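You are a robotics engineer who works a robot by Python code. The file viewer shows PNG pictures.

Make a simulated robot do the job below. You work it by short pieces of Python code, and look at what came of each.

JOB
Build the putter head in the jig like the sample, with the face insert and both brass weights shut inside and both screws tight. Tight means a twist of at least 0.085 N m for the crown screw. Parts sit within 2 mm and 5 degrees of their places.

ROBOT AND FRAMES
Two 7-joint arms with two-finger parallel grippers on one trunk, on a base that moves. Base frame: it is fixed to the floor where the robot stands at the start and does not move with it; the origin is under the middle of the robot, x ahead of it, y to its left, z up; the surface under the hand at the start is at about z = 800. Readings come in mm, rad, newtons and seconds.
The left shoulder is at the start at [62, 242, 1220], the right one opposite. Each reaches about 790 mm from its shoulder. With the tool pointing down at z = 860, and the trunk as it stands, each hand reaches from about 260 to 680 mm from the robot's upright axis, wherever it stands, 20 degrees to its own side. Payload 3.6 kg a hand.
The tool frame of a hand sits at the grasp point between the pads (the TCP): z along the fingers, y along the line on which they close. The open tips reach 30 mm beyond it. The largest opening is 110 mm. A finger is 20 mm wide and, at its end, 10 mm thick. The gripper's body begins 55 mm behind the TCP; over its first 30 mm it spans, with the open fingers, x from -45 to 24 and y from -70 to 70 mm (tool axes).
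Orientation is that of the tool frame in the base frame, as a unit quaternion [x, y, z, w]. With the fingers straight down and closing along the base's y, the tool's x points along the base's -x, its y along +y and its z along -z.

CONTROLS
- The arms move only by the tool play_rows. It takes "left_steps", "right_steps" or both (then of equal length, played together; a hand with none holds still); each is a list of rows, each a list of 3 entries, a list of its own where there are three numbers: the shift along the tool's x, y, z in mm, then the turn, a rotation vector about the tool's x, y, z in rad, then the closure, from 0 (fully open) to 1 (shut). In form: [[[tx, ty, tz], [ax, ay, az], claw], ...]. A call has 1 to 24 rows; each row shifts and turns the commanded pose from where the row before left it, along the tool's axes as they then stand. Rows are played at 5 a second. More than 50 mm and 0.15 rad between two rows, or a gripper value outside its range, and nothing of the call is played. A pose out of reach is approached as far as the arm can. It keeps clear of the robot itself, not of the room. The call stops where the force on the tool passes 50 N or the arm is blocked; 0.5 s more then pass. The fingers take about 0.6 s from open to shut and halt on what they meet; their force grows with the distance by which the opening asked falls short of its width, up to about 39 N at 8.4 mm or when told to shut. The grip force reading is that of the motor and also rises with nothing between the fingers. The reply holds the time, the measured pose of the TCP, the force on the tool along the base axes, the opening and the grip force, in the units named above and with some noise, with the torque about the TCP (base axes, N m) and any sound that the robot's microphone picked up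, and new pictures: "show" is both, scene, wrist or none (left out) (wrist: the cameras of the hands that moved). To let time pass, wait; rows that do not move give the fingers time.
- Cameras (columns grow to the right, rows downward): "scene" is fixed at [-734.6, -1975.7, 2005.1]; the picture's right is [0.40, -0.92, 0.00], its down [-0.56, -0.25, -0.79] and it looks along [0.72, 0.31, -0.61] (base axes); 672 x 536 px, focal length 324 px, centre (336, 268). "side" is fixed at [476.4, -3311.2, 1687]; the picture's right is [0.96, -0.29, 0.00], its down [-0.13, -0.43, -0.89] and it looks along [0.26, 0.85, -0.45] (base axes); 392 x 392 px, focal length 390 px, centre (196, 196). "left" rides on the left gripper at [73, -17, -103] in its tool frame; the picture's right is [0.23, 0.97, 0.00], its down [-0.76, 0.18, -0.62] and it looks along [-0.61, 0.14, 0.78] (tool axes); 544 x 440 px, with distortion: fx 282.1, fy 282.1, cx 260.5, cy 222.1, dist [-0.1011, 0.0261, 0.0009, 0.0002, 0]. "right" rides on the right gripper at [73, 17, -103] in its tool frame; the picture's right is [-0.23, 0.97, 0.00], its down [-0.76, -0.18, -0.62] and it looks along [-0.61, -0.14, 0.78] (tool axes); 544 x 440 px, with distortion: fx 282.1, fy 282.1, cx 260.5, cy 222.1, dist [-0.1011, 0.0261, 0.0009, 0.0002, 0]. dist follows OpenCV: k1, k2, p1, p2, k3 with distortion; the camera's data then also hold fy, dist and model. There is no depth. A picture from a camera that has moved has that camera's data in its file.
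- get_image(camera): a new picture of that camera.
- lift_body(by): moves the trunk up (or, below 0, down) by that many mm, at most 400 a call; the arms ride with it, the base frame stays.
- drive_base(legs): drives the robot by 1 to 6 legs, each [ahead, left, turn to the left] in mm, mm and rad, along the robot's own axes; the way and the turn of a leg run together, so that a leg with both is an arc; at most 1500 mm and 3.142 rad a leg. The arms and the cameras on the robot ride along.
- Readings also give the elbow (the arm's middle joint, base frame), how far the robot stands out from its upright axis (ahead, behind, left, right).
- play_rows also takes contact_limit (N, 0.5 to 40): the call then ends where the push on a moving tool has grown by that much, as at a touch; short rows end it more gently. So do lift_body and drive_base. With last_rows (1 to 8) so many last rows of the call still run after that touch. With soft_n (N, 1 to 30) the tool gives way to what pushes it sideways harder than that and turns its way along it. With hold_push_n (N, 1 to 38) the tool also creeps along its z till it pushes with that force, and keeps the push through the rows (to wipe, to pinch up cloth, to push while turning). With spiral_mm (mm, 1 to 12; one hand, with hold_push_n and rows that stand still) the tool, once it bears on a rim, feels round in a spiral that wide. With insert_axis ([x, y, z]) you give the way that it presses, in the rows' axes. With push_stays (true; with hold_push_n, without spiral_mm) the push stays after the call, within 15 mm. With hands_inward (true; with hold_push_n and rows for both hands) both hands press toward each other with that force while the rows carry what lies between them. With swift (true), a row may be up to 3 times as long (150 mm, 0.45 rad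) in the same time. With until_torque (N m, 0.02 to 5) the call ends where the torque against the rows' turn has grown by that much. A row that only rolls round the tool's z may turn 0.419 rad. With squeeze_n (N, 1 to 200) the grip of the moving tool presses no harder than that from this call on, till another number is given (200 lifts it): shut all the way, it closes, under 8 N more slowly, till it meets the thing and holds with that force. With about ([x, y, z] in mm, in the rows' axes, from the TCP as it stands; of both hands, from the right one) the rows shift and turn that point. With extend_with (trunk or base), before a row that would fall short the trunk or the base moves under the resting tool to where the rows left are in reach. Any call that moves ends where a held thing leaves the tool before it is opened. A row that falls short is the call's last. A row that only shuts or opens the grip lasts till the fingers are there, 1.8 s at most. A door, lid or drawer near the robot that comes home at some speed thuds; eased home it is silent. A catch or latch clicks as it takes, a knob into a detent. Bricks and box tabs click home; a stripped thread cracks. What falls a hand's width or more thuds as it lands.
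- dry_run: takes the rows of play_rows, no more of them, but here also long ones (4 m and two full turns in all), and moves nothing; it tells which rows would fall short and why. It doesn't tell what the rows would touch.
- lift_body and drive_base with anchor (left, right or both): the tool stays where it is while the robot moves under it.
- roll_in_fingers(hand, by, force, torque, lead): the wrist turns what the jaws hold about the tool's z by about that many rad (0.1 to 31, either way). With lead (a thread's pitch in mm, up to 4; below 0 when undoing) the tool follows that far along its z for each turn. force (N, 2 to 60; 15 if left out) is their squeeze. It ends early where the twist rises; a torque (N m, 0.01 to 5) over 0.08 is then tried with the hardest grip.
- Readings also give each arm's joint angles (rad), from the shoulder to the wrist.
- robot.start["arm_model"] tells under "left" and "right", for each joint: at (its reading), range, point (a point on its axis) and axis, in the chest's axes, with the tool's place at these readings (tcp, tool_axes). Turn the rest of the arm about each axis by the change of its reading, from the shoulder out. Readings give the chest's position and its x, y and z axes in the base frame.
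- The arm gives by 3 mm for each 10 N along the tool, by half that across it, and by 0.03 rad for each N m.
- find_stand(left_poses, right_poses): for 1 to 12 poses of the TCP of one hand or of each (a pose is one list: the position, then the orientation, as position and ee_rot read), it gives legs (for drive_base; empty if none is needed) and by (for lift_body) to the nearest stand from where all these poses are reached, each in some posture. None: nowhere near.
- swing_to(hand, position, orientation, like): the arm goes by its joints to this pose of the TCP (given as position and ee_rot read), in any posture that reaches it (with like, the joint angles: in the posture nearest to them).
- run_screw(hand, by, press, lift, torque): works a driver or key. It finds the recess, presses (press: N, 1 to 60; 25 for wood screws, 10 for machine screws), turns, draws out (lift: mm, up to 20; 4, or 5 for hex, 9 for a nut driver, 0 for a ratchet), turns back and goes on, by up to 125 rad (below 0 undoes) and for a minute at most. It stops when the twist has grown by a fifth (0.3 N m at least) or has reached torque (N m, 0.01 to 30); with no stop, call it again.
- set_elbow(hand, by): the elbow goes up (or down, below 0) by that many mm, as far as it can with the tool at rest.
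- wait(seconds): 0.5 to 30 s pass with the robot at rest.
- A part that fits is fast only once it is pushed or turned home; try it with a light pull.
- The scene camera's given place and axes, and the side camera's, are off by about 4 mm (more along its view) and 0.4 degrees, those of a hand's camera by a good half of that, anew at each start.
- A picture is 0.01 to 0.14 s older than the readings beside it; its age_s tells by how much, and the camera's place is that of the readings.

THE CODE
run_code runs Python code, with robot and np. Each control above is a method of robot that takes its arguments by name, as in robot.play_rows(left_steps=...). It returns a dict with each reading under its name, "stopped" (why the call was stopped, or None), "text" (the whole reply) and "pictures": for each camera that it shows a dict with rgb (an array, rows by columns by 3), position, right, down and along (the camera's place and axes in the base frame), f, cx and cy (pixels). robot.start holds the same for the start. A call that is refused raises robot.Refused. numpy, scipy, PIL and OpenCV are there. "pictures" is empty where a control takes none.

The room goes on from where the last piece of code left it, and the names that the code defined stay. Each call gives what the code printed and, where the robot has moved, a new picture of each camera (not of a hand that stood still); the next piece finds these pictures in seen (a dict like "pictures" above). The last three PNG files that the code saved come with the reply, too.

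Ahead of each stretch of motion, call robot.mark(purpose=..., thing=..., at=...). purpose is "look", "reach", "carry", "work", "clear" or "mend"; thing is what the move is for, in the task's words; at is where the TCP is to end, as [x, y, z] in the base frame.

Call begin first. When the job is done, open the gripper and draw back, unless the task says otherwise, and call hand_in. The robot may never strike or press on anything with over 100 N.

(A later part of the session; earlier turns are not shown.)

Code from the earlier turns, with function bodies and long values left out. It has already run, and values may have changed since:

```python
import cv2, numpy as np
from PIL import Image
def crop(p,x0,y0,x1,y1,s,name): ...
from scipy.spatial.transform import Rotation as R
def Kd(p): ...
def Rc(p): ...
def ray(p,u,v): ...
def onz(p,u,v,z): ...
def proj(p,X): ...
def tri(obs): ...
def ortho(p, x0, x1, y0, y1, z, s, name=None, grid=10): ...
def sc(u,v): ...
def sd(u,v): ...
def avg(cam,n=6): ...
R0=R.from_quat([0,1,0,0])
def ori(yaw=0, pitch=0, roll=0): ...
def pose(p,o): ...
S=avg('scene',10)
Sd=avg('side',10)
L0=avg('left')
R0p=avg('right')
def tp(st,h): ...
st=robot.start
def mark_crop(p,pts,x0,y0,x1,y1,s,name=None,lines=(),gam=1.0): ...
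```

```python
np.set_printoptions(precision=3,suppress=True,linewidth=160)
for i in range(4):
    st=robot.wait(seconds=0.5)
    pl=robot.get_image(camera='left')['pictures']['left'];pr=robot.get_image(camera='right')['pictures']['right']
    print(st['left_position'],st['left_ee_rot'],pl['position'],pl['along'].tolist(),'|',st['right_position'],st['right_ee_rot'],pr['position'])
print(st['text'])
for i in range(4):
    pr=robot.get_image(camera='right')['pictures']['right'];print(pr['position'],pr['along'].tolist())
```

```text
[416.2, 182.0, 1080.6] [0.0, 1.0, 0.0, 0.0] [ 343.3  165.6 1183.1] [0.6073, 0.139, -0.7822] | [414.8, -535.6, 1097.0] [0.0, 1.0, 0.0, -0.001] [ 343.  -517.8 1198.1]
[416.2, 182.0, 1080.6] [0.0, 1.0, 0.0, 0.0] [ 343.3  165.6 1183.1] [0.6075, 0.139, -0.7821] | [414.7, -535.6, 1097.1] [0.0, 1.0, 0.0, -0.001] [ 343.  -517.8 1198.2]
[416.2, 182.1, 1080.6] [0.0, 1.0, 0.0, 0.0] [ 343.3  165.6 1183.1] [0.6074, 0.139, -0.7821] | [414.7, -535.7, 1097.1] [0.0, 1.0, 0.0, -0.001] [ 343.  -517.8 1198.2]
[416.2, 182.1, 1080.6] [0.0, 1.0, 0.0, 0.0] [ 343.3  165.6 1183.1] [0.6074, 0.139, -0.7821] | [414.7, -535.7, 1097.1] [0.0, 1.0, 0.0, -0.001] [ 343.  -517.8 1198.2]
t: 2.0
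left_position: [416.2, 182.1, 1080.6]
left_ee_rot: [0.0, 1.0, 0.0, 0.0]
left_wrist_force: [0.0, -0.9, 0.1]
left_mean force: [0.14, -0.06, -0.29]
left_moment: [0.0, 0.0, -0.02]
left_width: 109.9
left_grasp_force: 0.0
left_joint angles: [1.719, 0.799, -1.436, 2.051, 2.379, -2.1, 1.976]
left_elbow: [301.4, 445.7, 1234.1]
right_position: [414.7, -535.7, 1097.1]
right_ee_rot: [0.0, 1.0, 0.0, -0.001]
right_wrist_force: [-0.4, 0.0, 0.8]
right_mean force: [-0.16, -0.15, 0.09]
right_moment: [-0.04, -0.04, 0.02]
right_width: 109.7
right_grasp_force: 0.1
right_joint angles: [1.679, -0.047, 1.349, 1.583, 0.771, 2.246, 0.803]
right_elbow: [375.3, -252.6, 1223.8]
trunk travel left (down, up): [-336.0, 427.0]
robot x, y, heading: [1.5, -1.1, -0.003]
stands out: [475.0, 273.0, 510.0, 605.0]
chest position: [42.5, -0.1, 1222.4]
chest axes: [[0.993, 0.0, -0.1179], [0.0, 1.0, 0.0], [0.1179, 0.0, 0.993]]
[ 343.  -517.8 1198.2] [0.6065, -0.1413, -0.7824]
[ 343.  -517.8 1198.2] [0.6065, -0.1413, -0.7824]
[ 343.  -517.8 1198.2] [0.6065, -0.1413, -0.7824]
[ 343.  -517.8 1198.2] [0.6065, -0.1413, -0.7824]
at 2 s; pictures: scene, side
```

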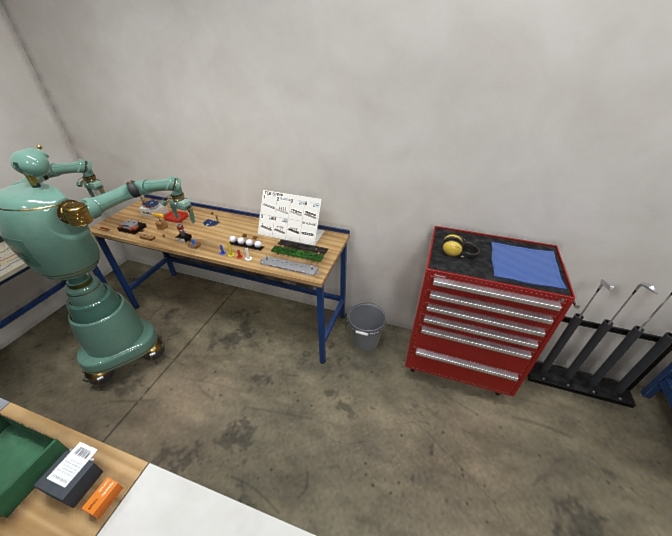

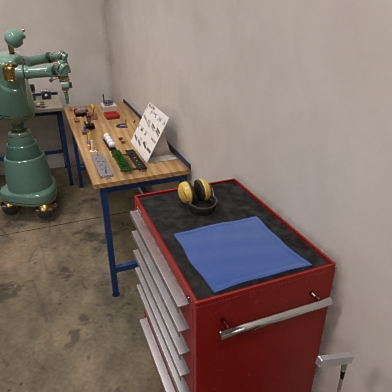

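```python
from scipy.interpolate import PchipInterpolator
from scipy.spatial.transform import Slerp
ST=[st]; CL={'left':0.0,'right':0.0}; PICS={}
def cur(h): return tp(ST[-1],h)
def cl(w): return float(np.clip(1-w/110.,0,1))
def path(h,wps,start=None):
    # wps: list of (pos, rot, closure); returns dense samples
    p0,o0=cur(h) if start is None else start
    ps=[p0]+[np.array(w[0],float) for w in wps];os_=[o0]+[w[1] for w in wps];cs=[CL[h]]+[w[2] for w in wps]
    d=[max(np.linalg.norm(ps[i+1]-ps[i])/50,(os_[i].inv()*os_[i+1]).magnitude()/0.15,1e-3) for i in range(len(wps))]
    s=np.r_[0,np.cumsum(d)];s/=s[-1]
    fp=PchipInterpolator(s,np.array(ps)) if len(ps)>2 else (lambda u:ps[0]+np.outer(u,ps[1]-ps[0]))
    fo=Slerp(s,R.concatenate(os_))
    u=np.linspace(0,1,400);PP=fp(u);OO=fo(u)
    dd=np.maximum(np.maximum(np.linalg.norm(np.diff(PP,axis=0),axis=1)/50,(OO[:-1].inv()*OO[1:]).magnitude()/0.15),1e-7)
    a=np.r_[0,np.cumsum(dd)]
    def f(q):
        uu=np.clip(np.interp(q*a[-1],a,u),0,1);return fp(uu),fo(uu),np.interp(uu,s,cs)
    return f,a[-1]
def prof(n,ease=True):
    v=np.ones(n)
    if ease and n>=4:
        v[0]=.45;v[-1]=.3;v[-2]=.7
        if n>=7: v[1]=.85
    return np.r_[0,np.cumsum(v)]/v.sum()
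def torows(PP,OO,CC):
    return [[OO[i].inv().apply(PP[i+1]-PP[i]).round(4).tolist(),(OO[i].inv()*OO[i+1]).as_rotvec().round(6).tolist(),float(np.clip(CC[i+1],0,1))] for i in range(len(PP)-1)]
def plan(speed=0.9,n=None,ease=True,**hw):
    fs={h:path(h,w) for h,w in hw.items()}
    tot=max(v[1] for v in fs.values())
    if n is None:
        n=1
        while np.diff(prof(n,ease)).max()*tot>speed: n+=1
    return {h+'_steps':torows(*v[0](prof(n,ease))) for h,v in fs.items()}
def rep(r,hs=('left','right')):
    for h in hs:
        p,o=tp(r,h);e=(o*R0.inv()).as_euler('ZYX',degrees=True)*[1,-1,1]
        print(h,p,'ypr',e.round(2),'w',r[h+'_width'],'g',r[h+'_grasp_force'],'F',r.get(h+'_mean force',r[h+'_wrist_force']),'M',r[h+'_moment'])
    extra=[l for l in r['text'].split('\n') if not l.startswith(('left_','right_','t:','trunk travel','robot x','stands out','chest '))]
    print('stopped:',r['stopped'],extra)
def play(rows,**kw):
    n=len(next(iter(rows.values())))
    k=int(np.ceil(n/24));m=int(np.ceil(n/k))
    for i in range(0,n,m):
        r=robot.play_rows(**{a:b[i:i+m] for a,b in rows.items()},**kw);ST.append(r)
        for a,b in rows.items(): CL[a[:-6]]=b[i:i+m][-1][2]
        if r['stopped']: break
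    rep(r,[a[:-6] for a in rows]);return r
def dry(rows):
    n=len(next(iter(rows.values())))
    if n>24:
        out={}
        for a,b in rows.items():
            o=[]
            for i in range(0,n,2):
                q=b[i:i+2];t=np.array(q[0][0]);r_=R.from_rotvec(q[0][1])
                if len(q)>1: t=t+r_.apply(q[1][0]);r_=r_*R.from_rotvec(q[1][1])
                o.append([t.tolist(),r_.as_rotvec().tolist(),q[-1][2]])
            out[a]=o
        return dry(out)
    r=robot.dry_run(**rows);print(n,'rows:',r['text']);return r
def snap(name,h,n=6):
    p=avg(h,n);p['tcp'],p['rot']=cur(h);p['w']=ST[-1][h+'_width'];p['hand']=h;PICS[name]=p
    print(name,'cam in tool',p['rot'].inv().apply(p['position']-p['tcp']));return p
for nm,p,h in (('L0',L0,'left'),('R0',R0p,'right')):
    p['tcp'],p['rot']=cur(h);p['w']=ST[-1][h+'_width'];p['hand']=h;PICS[nm]=p
rows=plan(left=[([590,165,1000],ori(0,24),cl(90))],right=[([490,-165,985],ori(4),cl(60))])
dry(rows)
```

```text
11 rows: right hand would fall short: row 5, 6, 7, 8, 9, 10, 11 (row 5: joint 2, 6 at its end (1 is at the shoulder); short by 11.0 mm and 0.0 rad; another posture of the arm reaches the last pose; with extend_with the robot looks for a place from which the rows are in reach)
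at 2 s; pictures: scene, side
```

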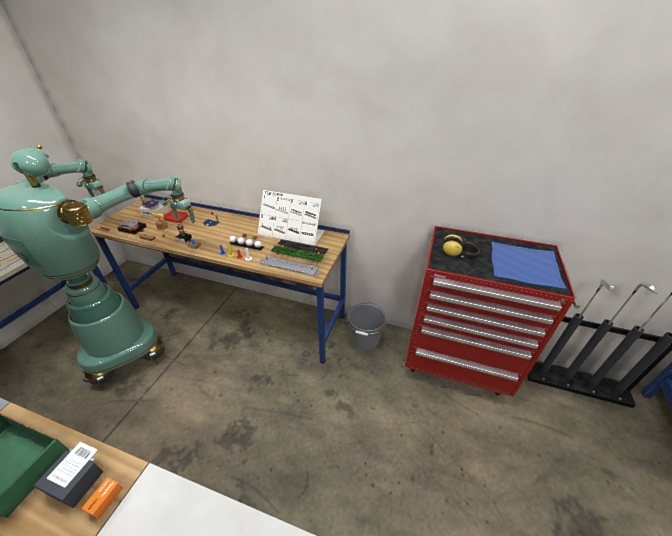

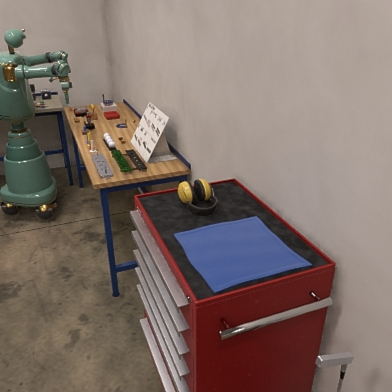

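```python
from scipy.optimize import least_squares
AM=robot.start['arm_model']
def rodr(a,t):
    a=np.array(a,float);a/=np.linalg.norm(a);K=np.array([[0,-a[2],a[1]],[a[2],0,-a[0]],[-a[1],a[0],0]]);return np.eye(3)+np.sin(t)*K+(1-np.cos(t))*K@K
def chest(st=None):
    st=st or ST[-1];return np.array(st['chest position'],float),np.array(st['chest axes'],float).T
def fk(h,q,ch=None):
    m=AM[h];Rm=np.eye(3);t=np.zeros(3);pts=[]
    for i in range(7):
        p=np.array(m['point'][i]);pts.append(Rm@p+t)
        Ri=rodr(m['axis'][i],q[i]-m['at'][i]);t=t+Rm@(p-Ri@p);Rm=Rm@Ri
    c,C=ch or chest()
    return c+C@(Rm@np.array(m['tcp'])+t),C@Rm@np.array(m['tool_axes']).T,np.array([c+C@p for p in pts])
def ik(h,p,o,q0,ch=None,w=1.0):
    lo,hi=np.array(AM[h]['range']).T;Om=o.as_matrix();q0=np.clip(q0,lo+.06,hi-.06)
    def f(q):
        t,M,_=fk(h,q,ch);return np.r_[t-p,200*R.from_matrix(M@Om.T).as_rotvec(),w*(q-q0)]
    s=least_squares(f,q0,bounds=(lo+.05,hi-.05));return s.x,np.linalg.norm(s.fun[:6])
for h in ('left','right'):
    t,M,pts=fk(h,ST[-1][h+'_joint angles']);print(t,M.round(2).tolist(),pts[3])
qL=np.array(ST[-1]['left_joint angles']);qR=np.array(ST[-1]['right_joint angles'])
rng=np.random.default_rng(0);sols=[]
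for q0 in [qL,qL*[1,1,1,1,1,-1,1],[1.5,.8,-1.2,1.5,-.7,2.2,-.8],[1.5,.8,-1.2,1.5,-.7,2.2,.8],[1.0,.3,-.5,1.2,-.7,2.2,-.8],qR]:
    q,e=ik('right',[490,-165,985],ori(4),np.array(q0,float));print(q,round(e,2),fk('right',q)[2][3])
```

```text
[ 414.979  182.451 1081.188] [[-1.0, 0.0, 0.0], [0.0, 1.0, 0.0], [-0.0, 0.0, -1.0]] [ 299.742  445.114 1231.47 ]
[ 413.931 -535.524 1096.857] [[-1.0, 0.0, -0.0], [0.0, 1.0, -0.0], [0.0, -0.0, -1.0]] [ 374.767 -255.555 1223.838]
[ 1.467  0.631 -1.414  1.713  2.05  -1.981  1.645] 0.0 [ 325.072 -402.692 1165.855]
[ 0.994  0.416 -0.741  1.723  2.812  2.812  2.682] 6.63 [ 300.927 -349.948 1049.171]
[ 1.843  0.6   -1.926  1.712 -1.928  1.535 -2.584] 0.01 [ 333.003 -395.382 1252.303]
[ 2.093  0.3   -2.516  1.311 -0.988  1.345  2.952] 76.7 [ 349.684 -317.781 1317.816]
[ 1.667  0.634 -1.684  1.712 -2.142  1.742 -2.666] 0.01 [ 330.093 -403.354 1211.267]
[ 2.045 -0.351  2.516  1.245  0.516  1.542  2.07 ] 92.47 [ 349.994 -150.42  1302.467]
at 2 s; pictures: none, as the robot has not moved
```

```python
allp=[pose([900,-245,835],ori(0)),pose([520,96,870],ori(4)),pose([520,142,870],ori(4)),pose([790,-320,840],ori(-90)),pose([500,115,880],ori(90)),pose([511,-160,835],ori(4)),pose([455,-55,850],ori(4)),pose([585,-70,940],ori(94)),pose([490,140,960],ori(94))]
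print(robot.find_stand(left_poses=allp)['text'])
print(robot.find_stand(left_poses=allp+[pose([415,295,845],ori(94))])['text'])
print(robot.find_stand(left_poses=allp[:1])['text'])
print(robot.find_stand(left_poses=[pose([890,-245,835],ori(-20,20))]+allp[1:])['text'])
rows=plan(left=[([590,165,1000],ori(0,24),cl(90))]);dry(rows)
for y in (4,94,-86):
    print(y);dry(plan(left=[([415,295,845],ori(y),cl(90)),([470,110,880],ori(y),cl(90))]))
```

```text
legs: [[300.0, -525.0, 0.0], [0.0, 0.0, -0.262]]
by: 0.0
legs: [[225.0, -225.0, 0.0], [0.0, 0.0, -1.047]]
by: 100.0
legs: [[300.0, -300.0, 0.0], [0.0, 0.0, -0.262]]
by: -100.0
legs: [[300.0, -450.0, 0.0]]
by: 0.0
6 rows: every row is in reach
4
12 rows: every row is in reach
94
19 rows: every row is in reach
-86
18 rows: every row is in reach
at 2 s; pictures: scene, side
```

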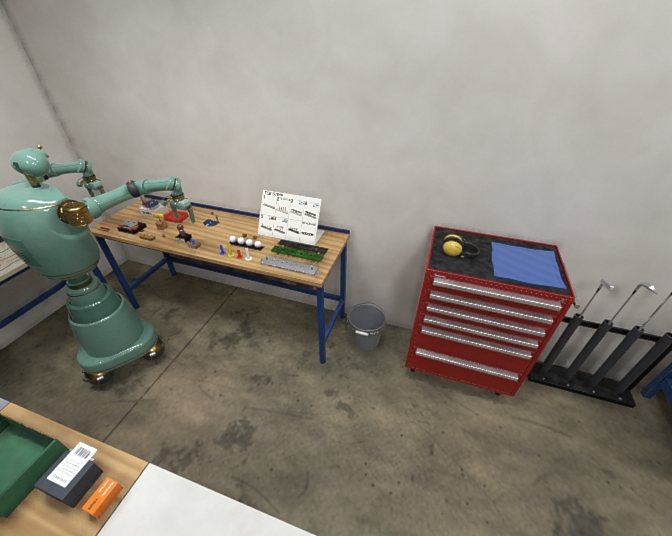

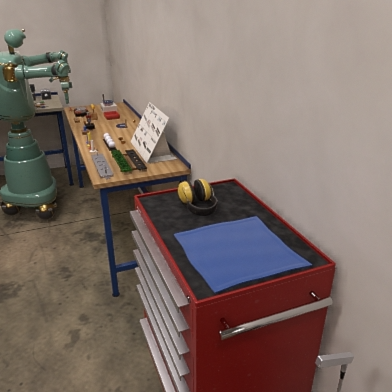

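```python
robot.mark(purpose='look',thing='the sample putter head',at=[590,165,1000])
r=play(plan(left=[([590,165,1000],ori(0,22),cl(90))]))
p=snap('sample','left')
Image.fromarray(cv2.resize(np.ascontiguousarray(p['rgb'][0:290,80:440][::-1,::-1]),None,fx=4,fy=4,interpolation=cv2.INTER_CUBIC)).save('a.png')
```

```text
left [ 588.8  165.  1000. ] ypr [ 0.27 22.01 -0.17] w 90.7 g 0.1 F [0.6, 0.2, 0.0] M [0.01, -0.04, -0.02]
stopped: None ["left joints allow a turn about the tool's z of: [4.363, -1.396]"]
sample cam in tool [  72.971  -17.509 -103.013]
at 4 s; pictures: scene, left, side, a.png
```

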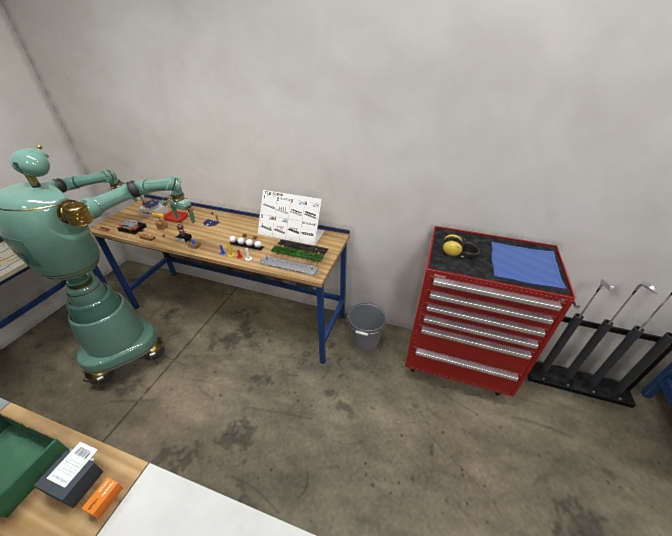

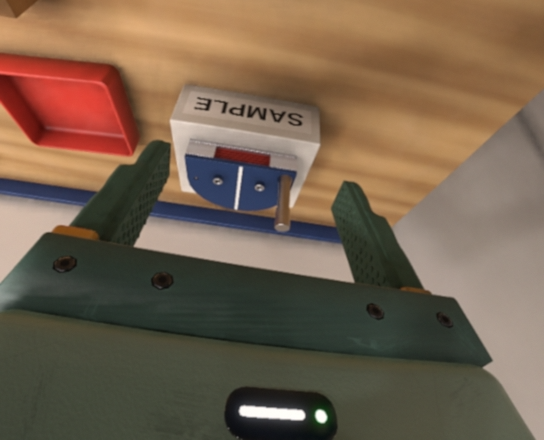

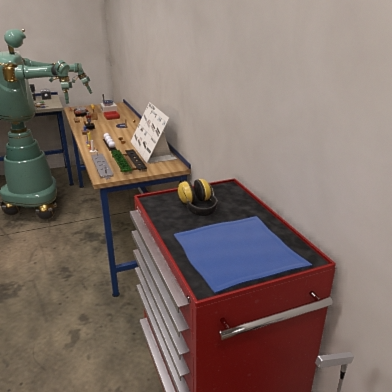

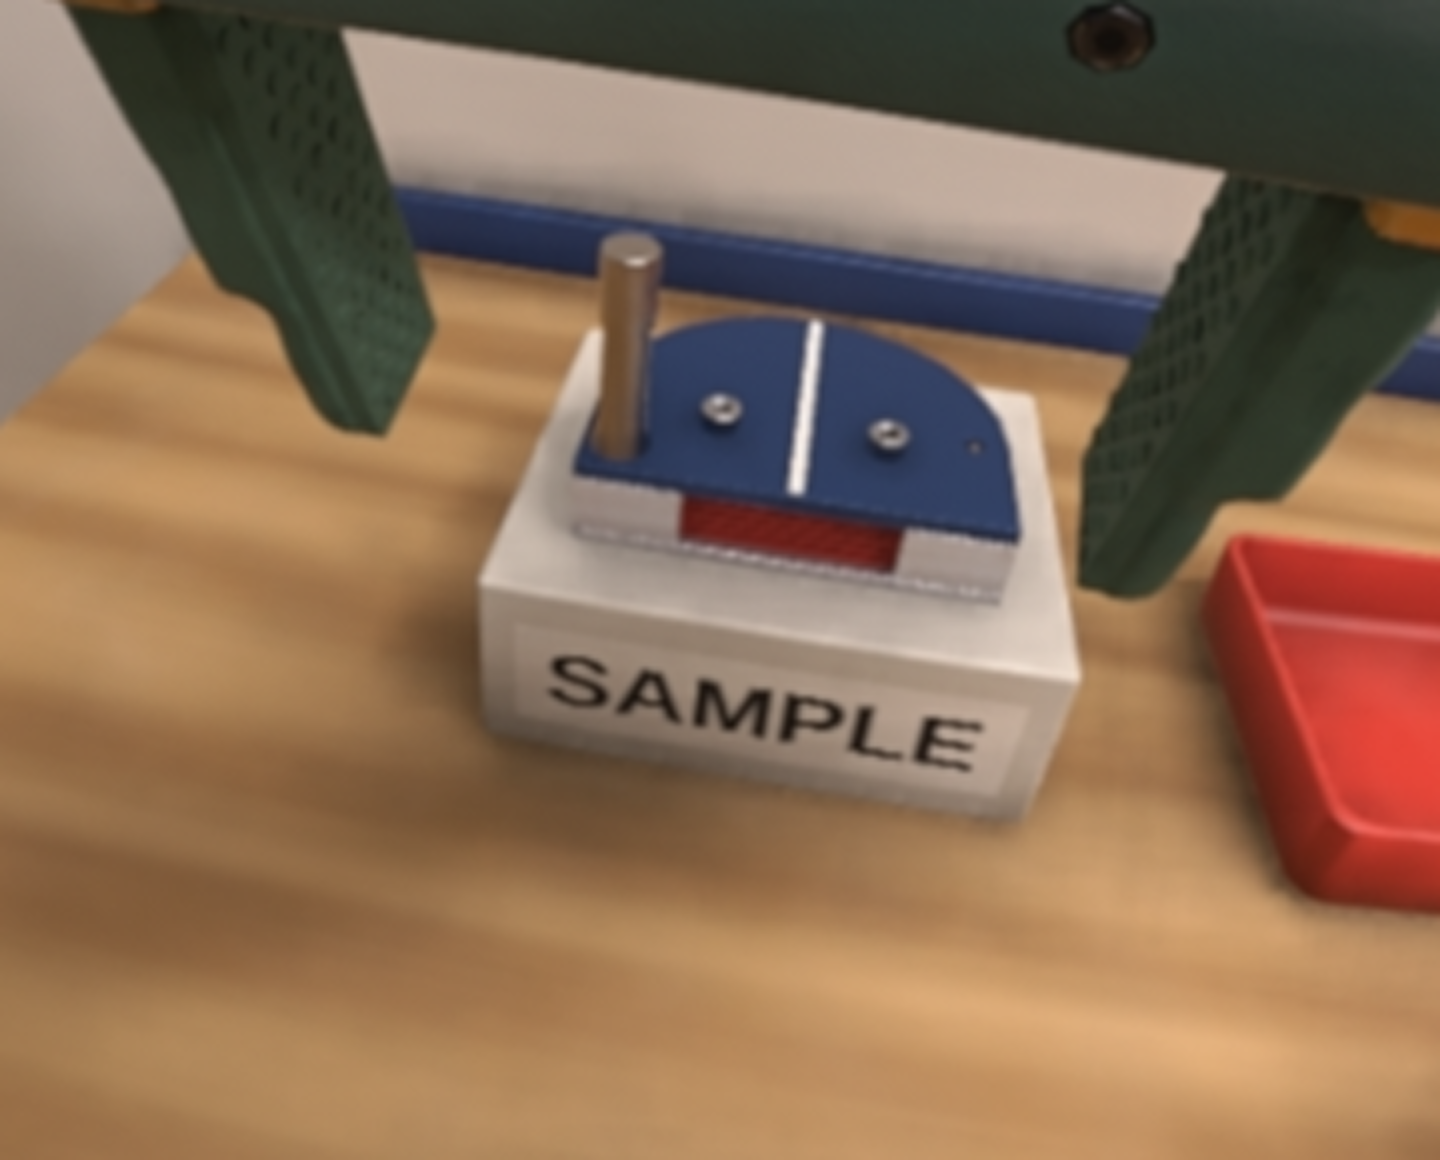

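```python
robot.mark(purpose='reach',thing='face insert',at=[414,294,880])
r=play(plan(left=[([425,288,915],ori(4,2),cl(85)),([414,294,880],ori(4),cl(80))]))
p=snap('ins1','left')
def show(p,x0,y0,x1,y1,s,name,gam=1.0): return mark_crop(p,[],x0,y0,x1,y1,s,name,(),gam)
show(p,170,70,370,200,7,'a.png')
show(PICS['sample'],175,125,305,215,10,'b.png',0.7)
for k,q in PICS.items(): print(k,q['rot'].inv().apply(Rc(q)).round(4).tolist())
```

```text
left [415.2 295.7 880.4] ypr [ 3.9  -0.11  0.23] w 79.3 g 0.1 F [0.1, -0.5, 0.5] M [0.0, -0.03, -0.02]
stopped: None ["left joints allow a turn about the tool's z of: [4.363, -1.396]"]
ins1 cam in tool [  72.523  -16.704 -102.634]
L0 [[0.2259, 0.9742, 0.0023], [-0.7615, 0.1782, -0.6232], [-0.6075, 0.139, 0.782]]
R0 [[-0.2271, 0.9738, -0.0006], [-0.7608, -0.1777, -0.6242], [-0.6081, -0.1414, 0.7812]]
sample [[0.2294, 0.9734, 0.0011], [-0.7607, 0.18, -0.6237], [-0.6073, 0.1422, 0.7817]]
ins1 [[0.2261, 0.9741, -0.0001], [-0.761, 0.1765, -0.6243], [-0.6081, 0.1413, 0.7812]]
at 6 s; pictures: scene, left, side, a.png, b.png
```

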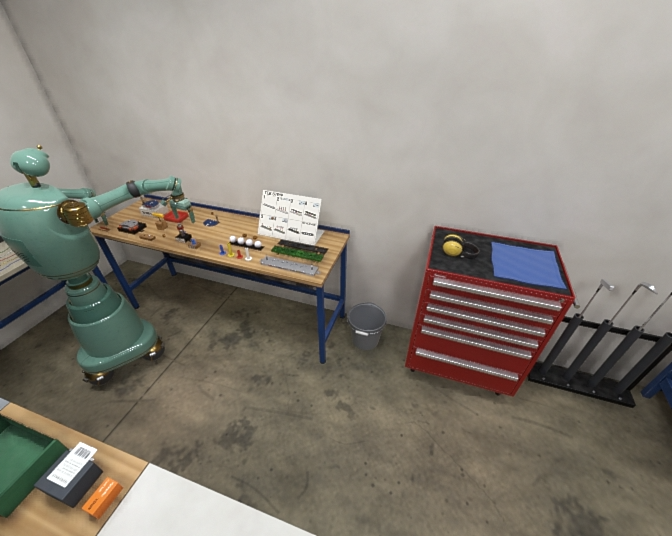

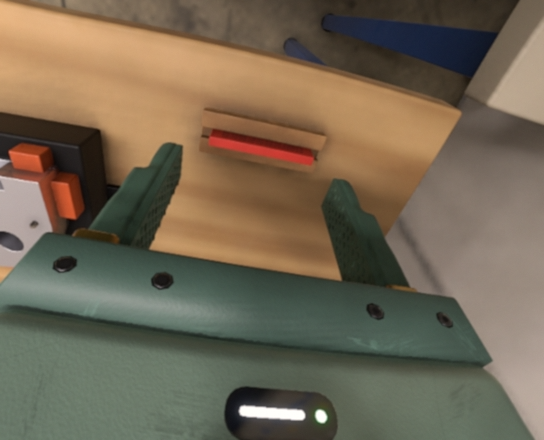

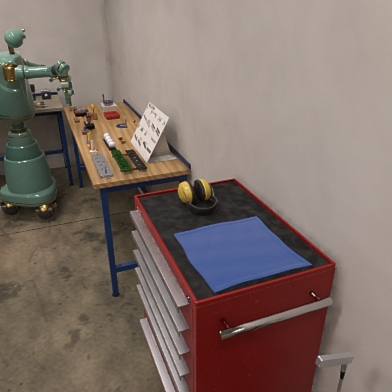

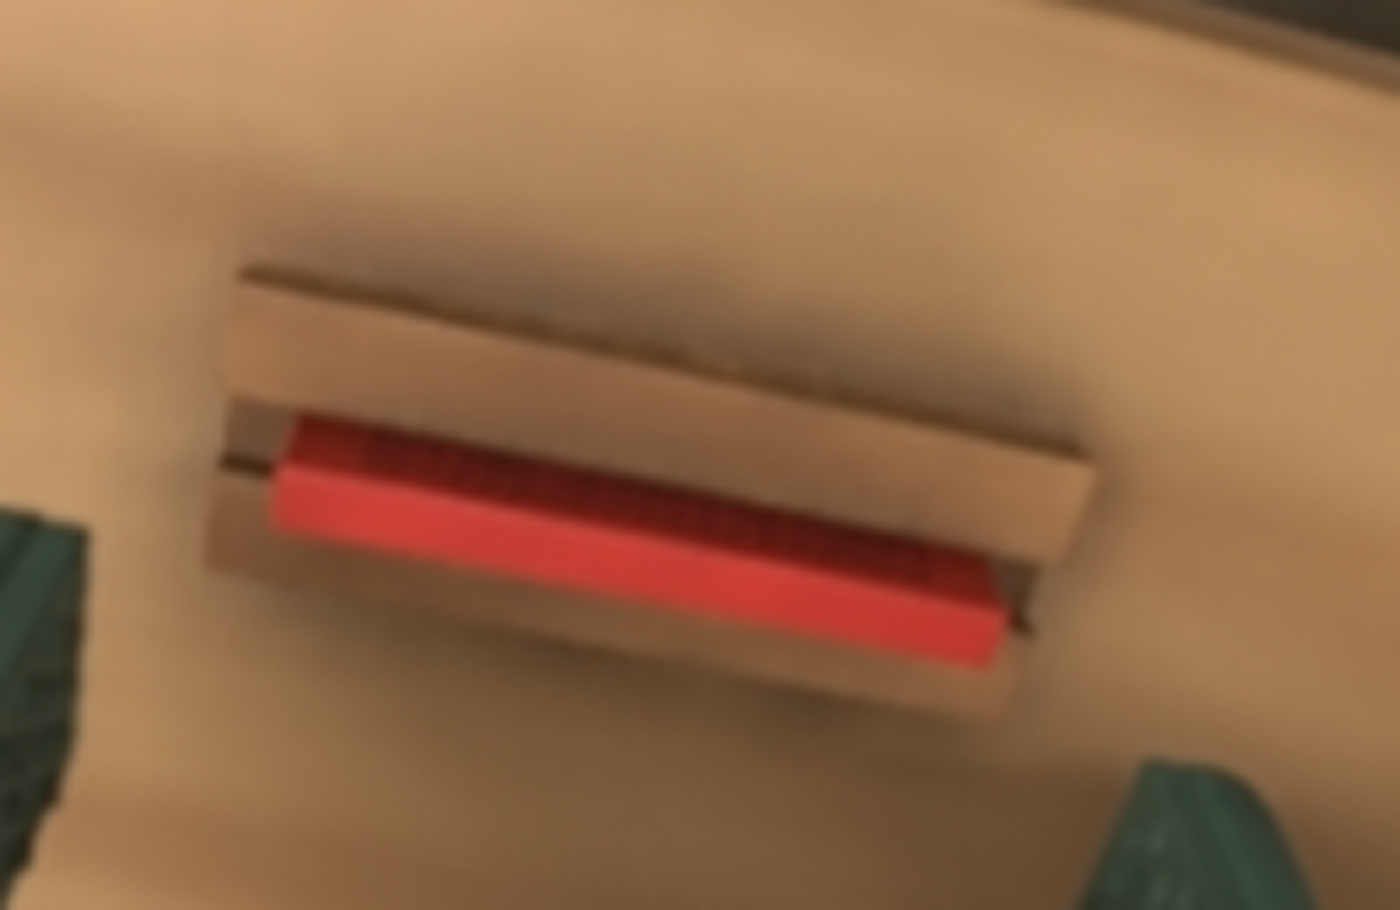

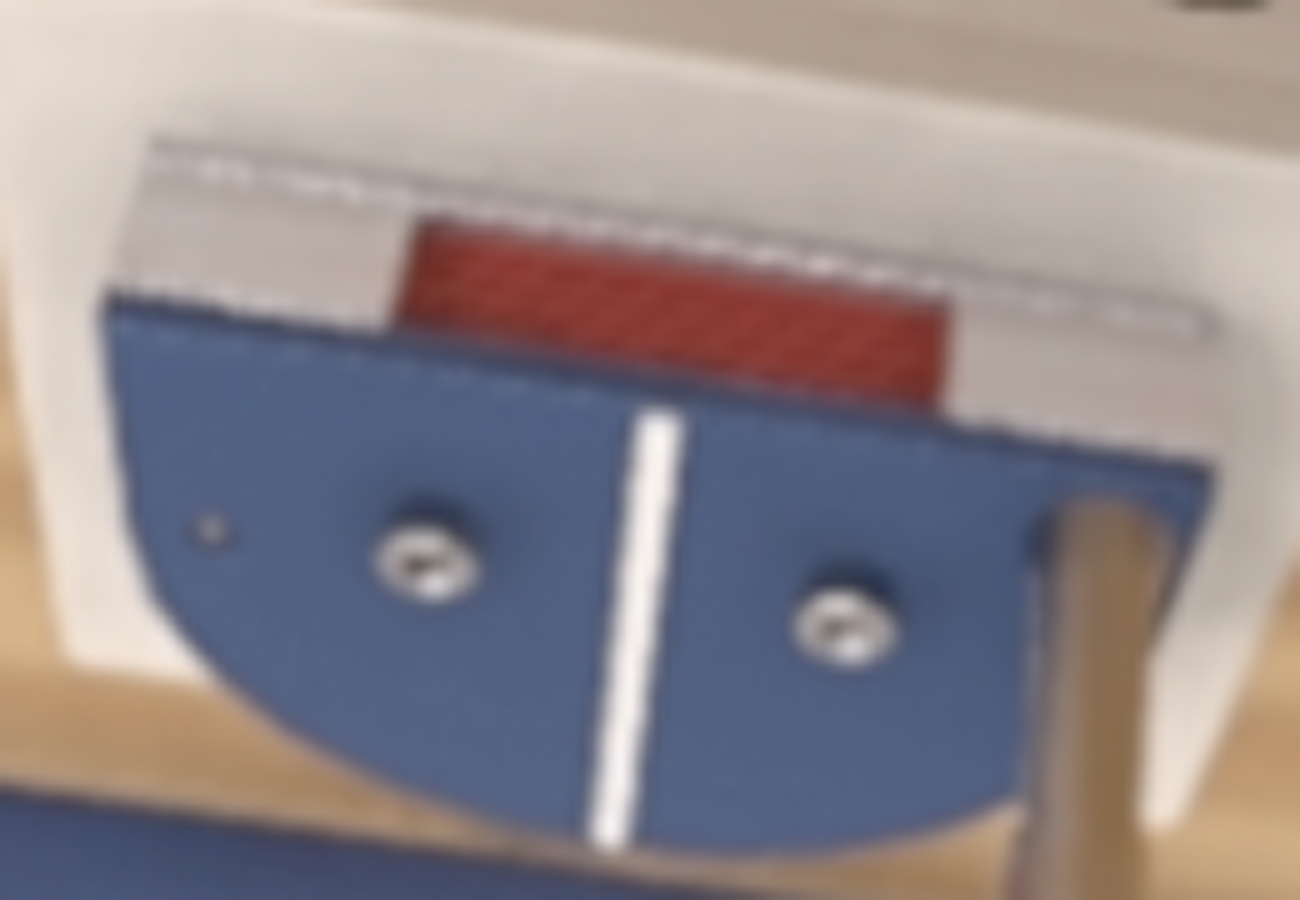

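```python
def tile(items,name,s=14,hw=16,cols=4,gam=0.7):
    out=[]
    for p,u,v in items:
        u0,v0=int(round(u))-hw,int(round(v))-hw
        im=cv2.copyMakeBorder(p['rgb'],60,60,60,60,cv2.BORDER_CONSTANT)[v0+60:v0+60+2*hw,u0+60:u0+60+2*hw]
        im=(255*(im/255.)**gam).astype(np.uint8)
        c=cv2.resize(im,None,fx=s,fy=s,interpolation=cv2.INTER_CUBIC)
        x,y=int(round((u-u0+.5)*s-.5)),int(round((v-v0+.5)*s-.5))
        cv2.drawMarker(c,(x,y),(255,0,255),cv2.MARKER_CROSS,9,1);cv2.putText(c,'%.1f,%.1f'%(u,v),(3,14),0,.5,(255,255,0),1)
        cv2.rectangle(c,(0,0),(c.shape[1]-1,c.shape[0]-1),(0,0,0),1);out.append(c)
    while len(out)%cols: out.append(out[0]*0)
    Image.fromarray(np.vstack([np.hstack(out[i:i+cols]) for i in range(0,len(out),cols)])).save(name)
MT=np.array([72.8,-16.9,-102.7]);
al=np.array([-0.6077,0.1411,0.7815]);al/=np.linalg.norm(al);ri=np.cross(al,[0,0,1.]);ri/=np.linalg.norm(ri);MR=np.array([ri,np.cross(al,ri),al]);print(MR)
def toolcam(p,t=MT,M=MR):
    q=dict(p);q['position']=t;q['right'],q['down'],q['along']=M;return q
it=[]
for k,w in (('L0',110),('sample',90),('ins1',80)):
    q=toolcam(PICS[k])
    for X in ([10,-w/2,30],[-10,-w/2,30],[10,w/2,30],[-10,w/2,30]):
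        u,v=proj(q,X)[0];it.append((q,u,v))
tile(it,'a.png',s=11)
```

```text
[[ 0.226  0.974 -0.   ]
 [-0.761  0.177 -0.624]
 [-0.608  0.141  0.782]]
at 6 s; pictures: a.png
```

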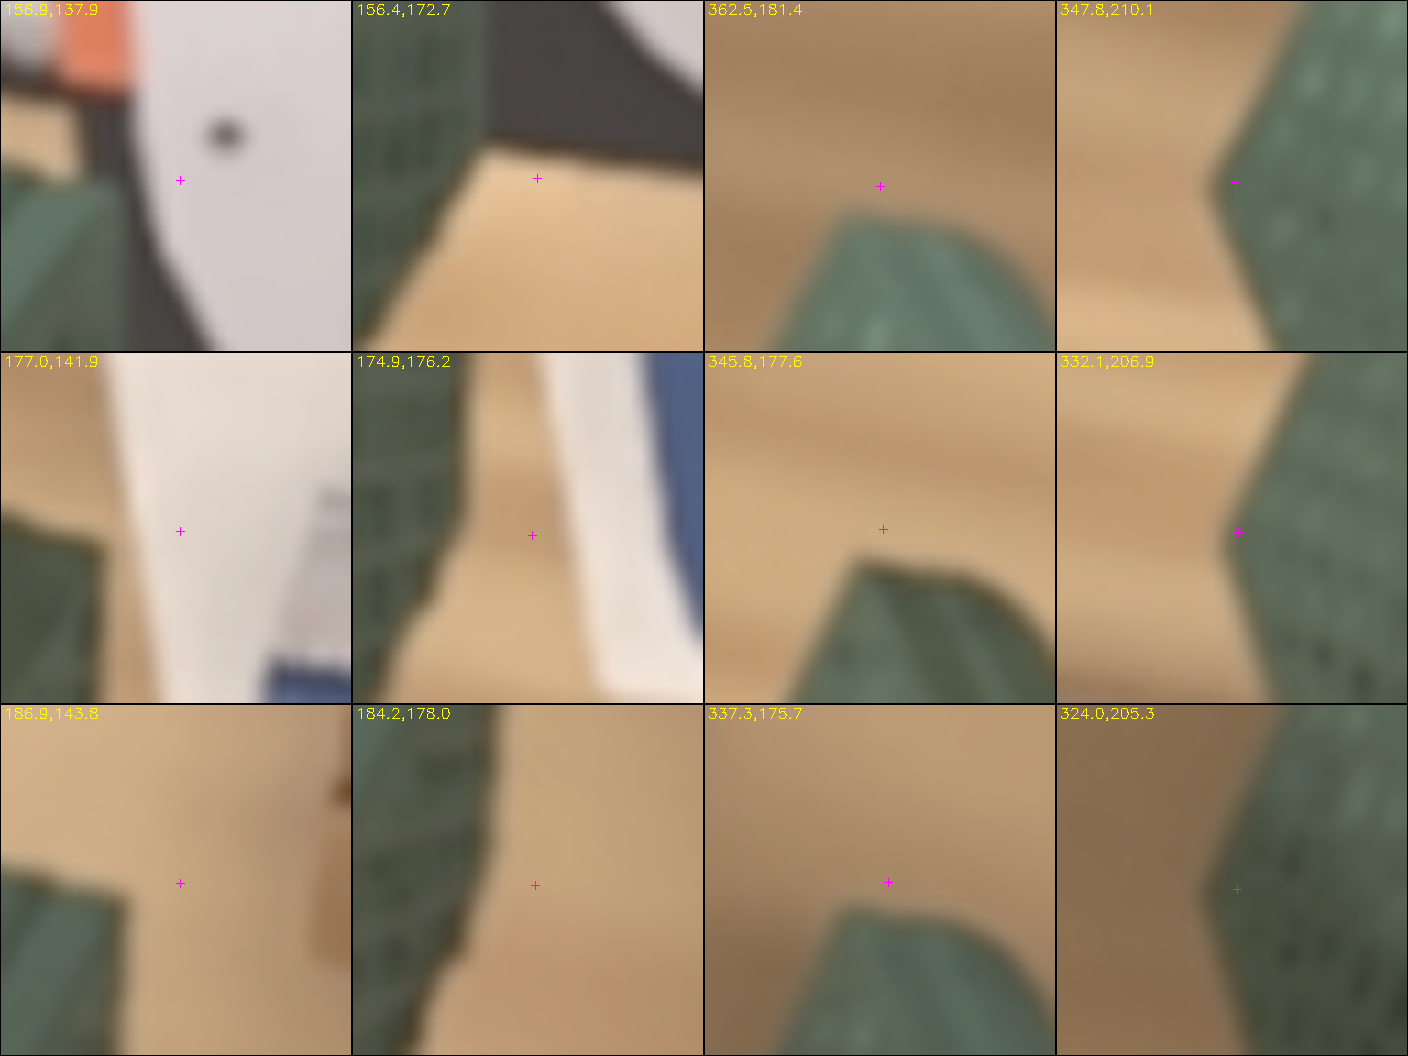

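```python
FO=[(109.9,[(151.6,138.4),(151.8,170.9),(359.1,183.4),(345.1,210.6)]),(90.7,[(170.4,143.2),(169.1,174.8),(343.3,179.8),(330.4,207.8)]),(79.3,[(182.4,144.9),(180.5,176.5),(333.2,177.5),(320.5,205.7)])]
def mount(c): return MT+c[:3],R.from_rotvec(np.radians(c[3:6])).apply(MR)
def fres(c):
    q=toolcam(L0,*mount(c));o=[]
    for w,uv in FO:
        w=w+c[7];a=c[6]
        o.append((proj(q,[[a,-w/2,30],[-a,-w/2,30],[a,w/2,30],[-a,w/2,30]])-np.array(uv)).ravel()/0.6)
    return np.r_[np.concatenate(o),c[:3]/1.6,c[3:6]/0.18,(c[6]-9.7)/1,(c[7]-.4)/0.7]
s=least_squares(fres,np.r_[np.zeros(6),9.5,0.5]);CAL=s.x.copy();print(CAL,np.sqrt(np.diag(np.linalg.inv(s.jac.T@s.jac))),s.fun.round(1))
def truepose(p):
    U,_,Vt=np.linalg.svd(Rc(p).T@MR);o=R.from_matrix(U@Vt);return p['position']-o.apply(MT),o
def cc(p,c=None,d=None):
    if isinstance(p,str): p=PICS[p]
    c=CAL if c is None else c
    if 'tp' not in p: p['tp']=truepose(p)
    t,o=p['tp']
    if d is not None: t=t+d[:3];o=R.from_rotvec(np.radians(d[3:6]))*o
    mt,mr=mount(c);q=dict(p);q['position']=t+o.apply(mt);q['right'],q['down'],q['along']=o.apply(mr);return q
def ypr(o): return ((o*R0.inv()).as_euler('ZYX',degrees=True)*[1,-1,1]).round(2)
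for k in ('L0','sample','ins1'):
    t,o=truepose(PICS[k]);print(k,t,ypr(o),PICS[k]['tcp'],ypr(PICS[k]['rot']))
from scipy.ndimage import map_coordinates
def seg(a,b,n=8,m=0.1):
    a=np.array(a,float);b=np.array(b,float);s=np.linspace(m,1-m,n)[:,None];return np.c_[a+(b-a)*s,np.tile((b-a)/np.linalg.norm(b-a),(n,1))]
def arc(c,r,a0=0,a1=360,n=24):
    t=np.radians(a0+(np.arange(n)+.5)/n*(a1-a0));return np.c_[c[0]+r*np.cos(t),c[1]+r*np.sin(t),np.full(n,c[2]),-np.sin(t),np.cos(t),0*t]
def xf(E,t,o): return np.c_[o.apply(E[:,:3])+t,o.apply(E[:,3:])]
def Rz(d): return R.from_euler('z',d,degrees=True)
def emeas(q,E,rg=2.5):
    uv=proj(q,E[:,:3]);tg=proj(q,E[:,:3]+0.1*E[:,3:])-uv;tg/=np.linalg.norm(tg,axis=1)[:,None]+1e-12;nr=np.c_[-tg[:,1],tg[:,0]]
    s=np.arange(-rg-1,rg+1.01,.125);im=q['rgb'].astype(float)
    pr=0
    for k in (-.7,0,.7):
        pts=uv[:,None]+s[None,:,None]*nr[:,None]+k*tg[:,None]
        pr=pr+np.stack([map_coordinates(im[...,c],[pts[...,1],pts[...,0]],order=1,mode='nearest') for c in range(3)],-1)/3
    g=np.linalg.norm(pr[:,12:]-pr[:,:-12],axis=-1);ss=s[6:-6]
    from scipy.ndimage import gaussian_filter1d
    g=gaussian_filter1d(g,2,axis=1,mode='nearest')
    i=g.argmax(1);ok=(i>0)&(i<len(ss)-1)&(g.max(1)>6)&(uv[:,0]>3)&(uv[:,0]<540)&(uv[:,1]>3)&(uv[:,1]<436)
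    return uv+ss[i][:,None]*nr,nr,ok
def efit(model,x0,names,prior=None,rgs=(4,2.5,1.5,1.5),cam=None,quiet=False):
    x=np.array(x0,float);cam=cam or (lambda x,k:cc(k))
    for rg in rgs:
        ms={k:emeas(cam(x,k),model(x,k),rg) for k in names}
        def f(x):
            o=[(((proj(cam(x,k),model(x,k)[:,:3])-ms[k][0])*ms[k][1]).sum(1)*ms[k][2])/0.3 for k in names]
            o=[np.sign(a)*np.sqrt(2*(np.sqrt(1+a*a)-1)) for a in o]
            return np.concatenate(o+([np.atleast_1d(prior(x))] if prior else []))
        s=least_squares(f,x);x=s.x
    if not quiet: print('fit',x,'\n sd',np.sqrt(np.abs(np.diag(np.linalg.pinv(s.jac.T@s.jac)))),'rms',np.sqrt(np.mean(s.fun**2)).round(2),[int(m[2].sum()) for m in ms.values()])
    return x
def over(q,E,name=None,pad=15,W=1300,gam=0.8,lines=(),H=900):
    uv=proj(q,E[:,:3]);x0,y0=np.maximum(uv.min(0)-pad,0).astype(int);x1,y1=np.minimum(uv.max(0)+pad,[544,440]).astype(int)
    s=min(W/(x1-x0),H/(y1-y0));s=max(1,int(s));print('crop',x0,y0,s)
    return mark_crop(q,E[:,:3],x0,y0,x1,y1,s,name,lines,gam)
def px(x0,y0,s,x,y): return x0+(x+.5)/s-.5,y0+(y+.5)/s-.5
for a,b in (((279,458),(1060,145)),((268,527),(1055,173)),((1008,608),(1338,196)),((988,671),(1333,226))):
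    print(tri([(cc('ins1'),*px(170,70,7,*a)),(cc('L0'),*px(130,70,5.5,*b))]))
print('holder',tri([(cc('ins1'),*px(170,70,7,235,280)),(cc('L0'),*px(130,70,5.5,1037,82))]),tri([(cc('ins1'),*px(170,70,7,1100,463)),(cc('L0'),*px(130,70,5.5,1366,142))]))
print('table',tri([(cc('ins1'),461,112),(cc('L0'),446,80.5)]))
```

```text
[ 0.164  2.018  0.829  0.112  0.006 -0.281  9.35   0.657] [0.583 0.496 0.793 0.155 0.172 0.114 0.117 0.535] [ 0.1  0.6 -0.7  1.   0.1  0.1  0.4 -0.4  1.  -0.9  0.4  0.2 -0.4 -0.1 -0.5 -1.  -0.   0.1 -0.9  0.9  0.1  0.   0.7 -0.7  0.1  1.3  0.5  0.6  0.  -1.6 -0.4
  0.4]
L0 [ 416.073  182.227 1080.336] [-0.01 -0.02 -0.14] [ 416.2  182.1 1080.6] [ 0. -0.  0.]
sample [ 588.483  164.512 1000.191] [ 0.47 22.01 -0.31] [ 588.8  165.  1000. ] [ 0.27 22.01 -0.17]
ins1 [415.509 295.94  880.371] [ 3.89 -0.08  0.25] [415.2 295.7 880.4] [ 3.9  -0.11  0.23]
(array([415.872, 264.289, 809.873]), [1.33, 1.33])
(array([421.593, 264.745, 812.37 ]), [1.31, 1.31])
(array([408.827, 331.229, 813.949]), [1.48, 1.48])
(array([414.996, 331.96 , 815.567]), [0.96, 0.96])
holder (array([405.512, 256.653, 798.369]), [0.79, 0.79]) (array([398.193, 339.225, 797.667]), [1.45, 1.45])
table (array([353.978, 402.52 , 819.998]), [0.93, 0.93])
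at 6 s; pictures: none, as the robot has not moved
```

```python
show(PICS['ins1'],0,100,130,270,7,'a.png',0.7)
show(PICS['L0'],190,80,290,190,11,'b.png',0.7)
tile([(PICS['ins1'],461,112),(PICS['L0'],446,80.5),(PICS['ins1'],292,45),(PICS['L0'],317,46),(PICS['ins1'],330,23),(PICS['L0'],349,25),(PICS['ins1'],203.2,109.6),(PICS['L0'],318.2,84.5),(PICS['ins1'],326.7,135.7),(PICS['L0'],378,95.4),(PICS['ins1'],199,151),(PICS['L0'],313.3,105.7)],'c.png',s=11)
```

```text
at 6 s; pictures: a.png, b.png, c.png
```

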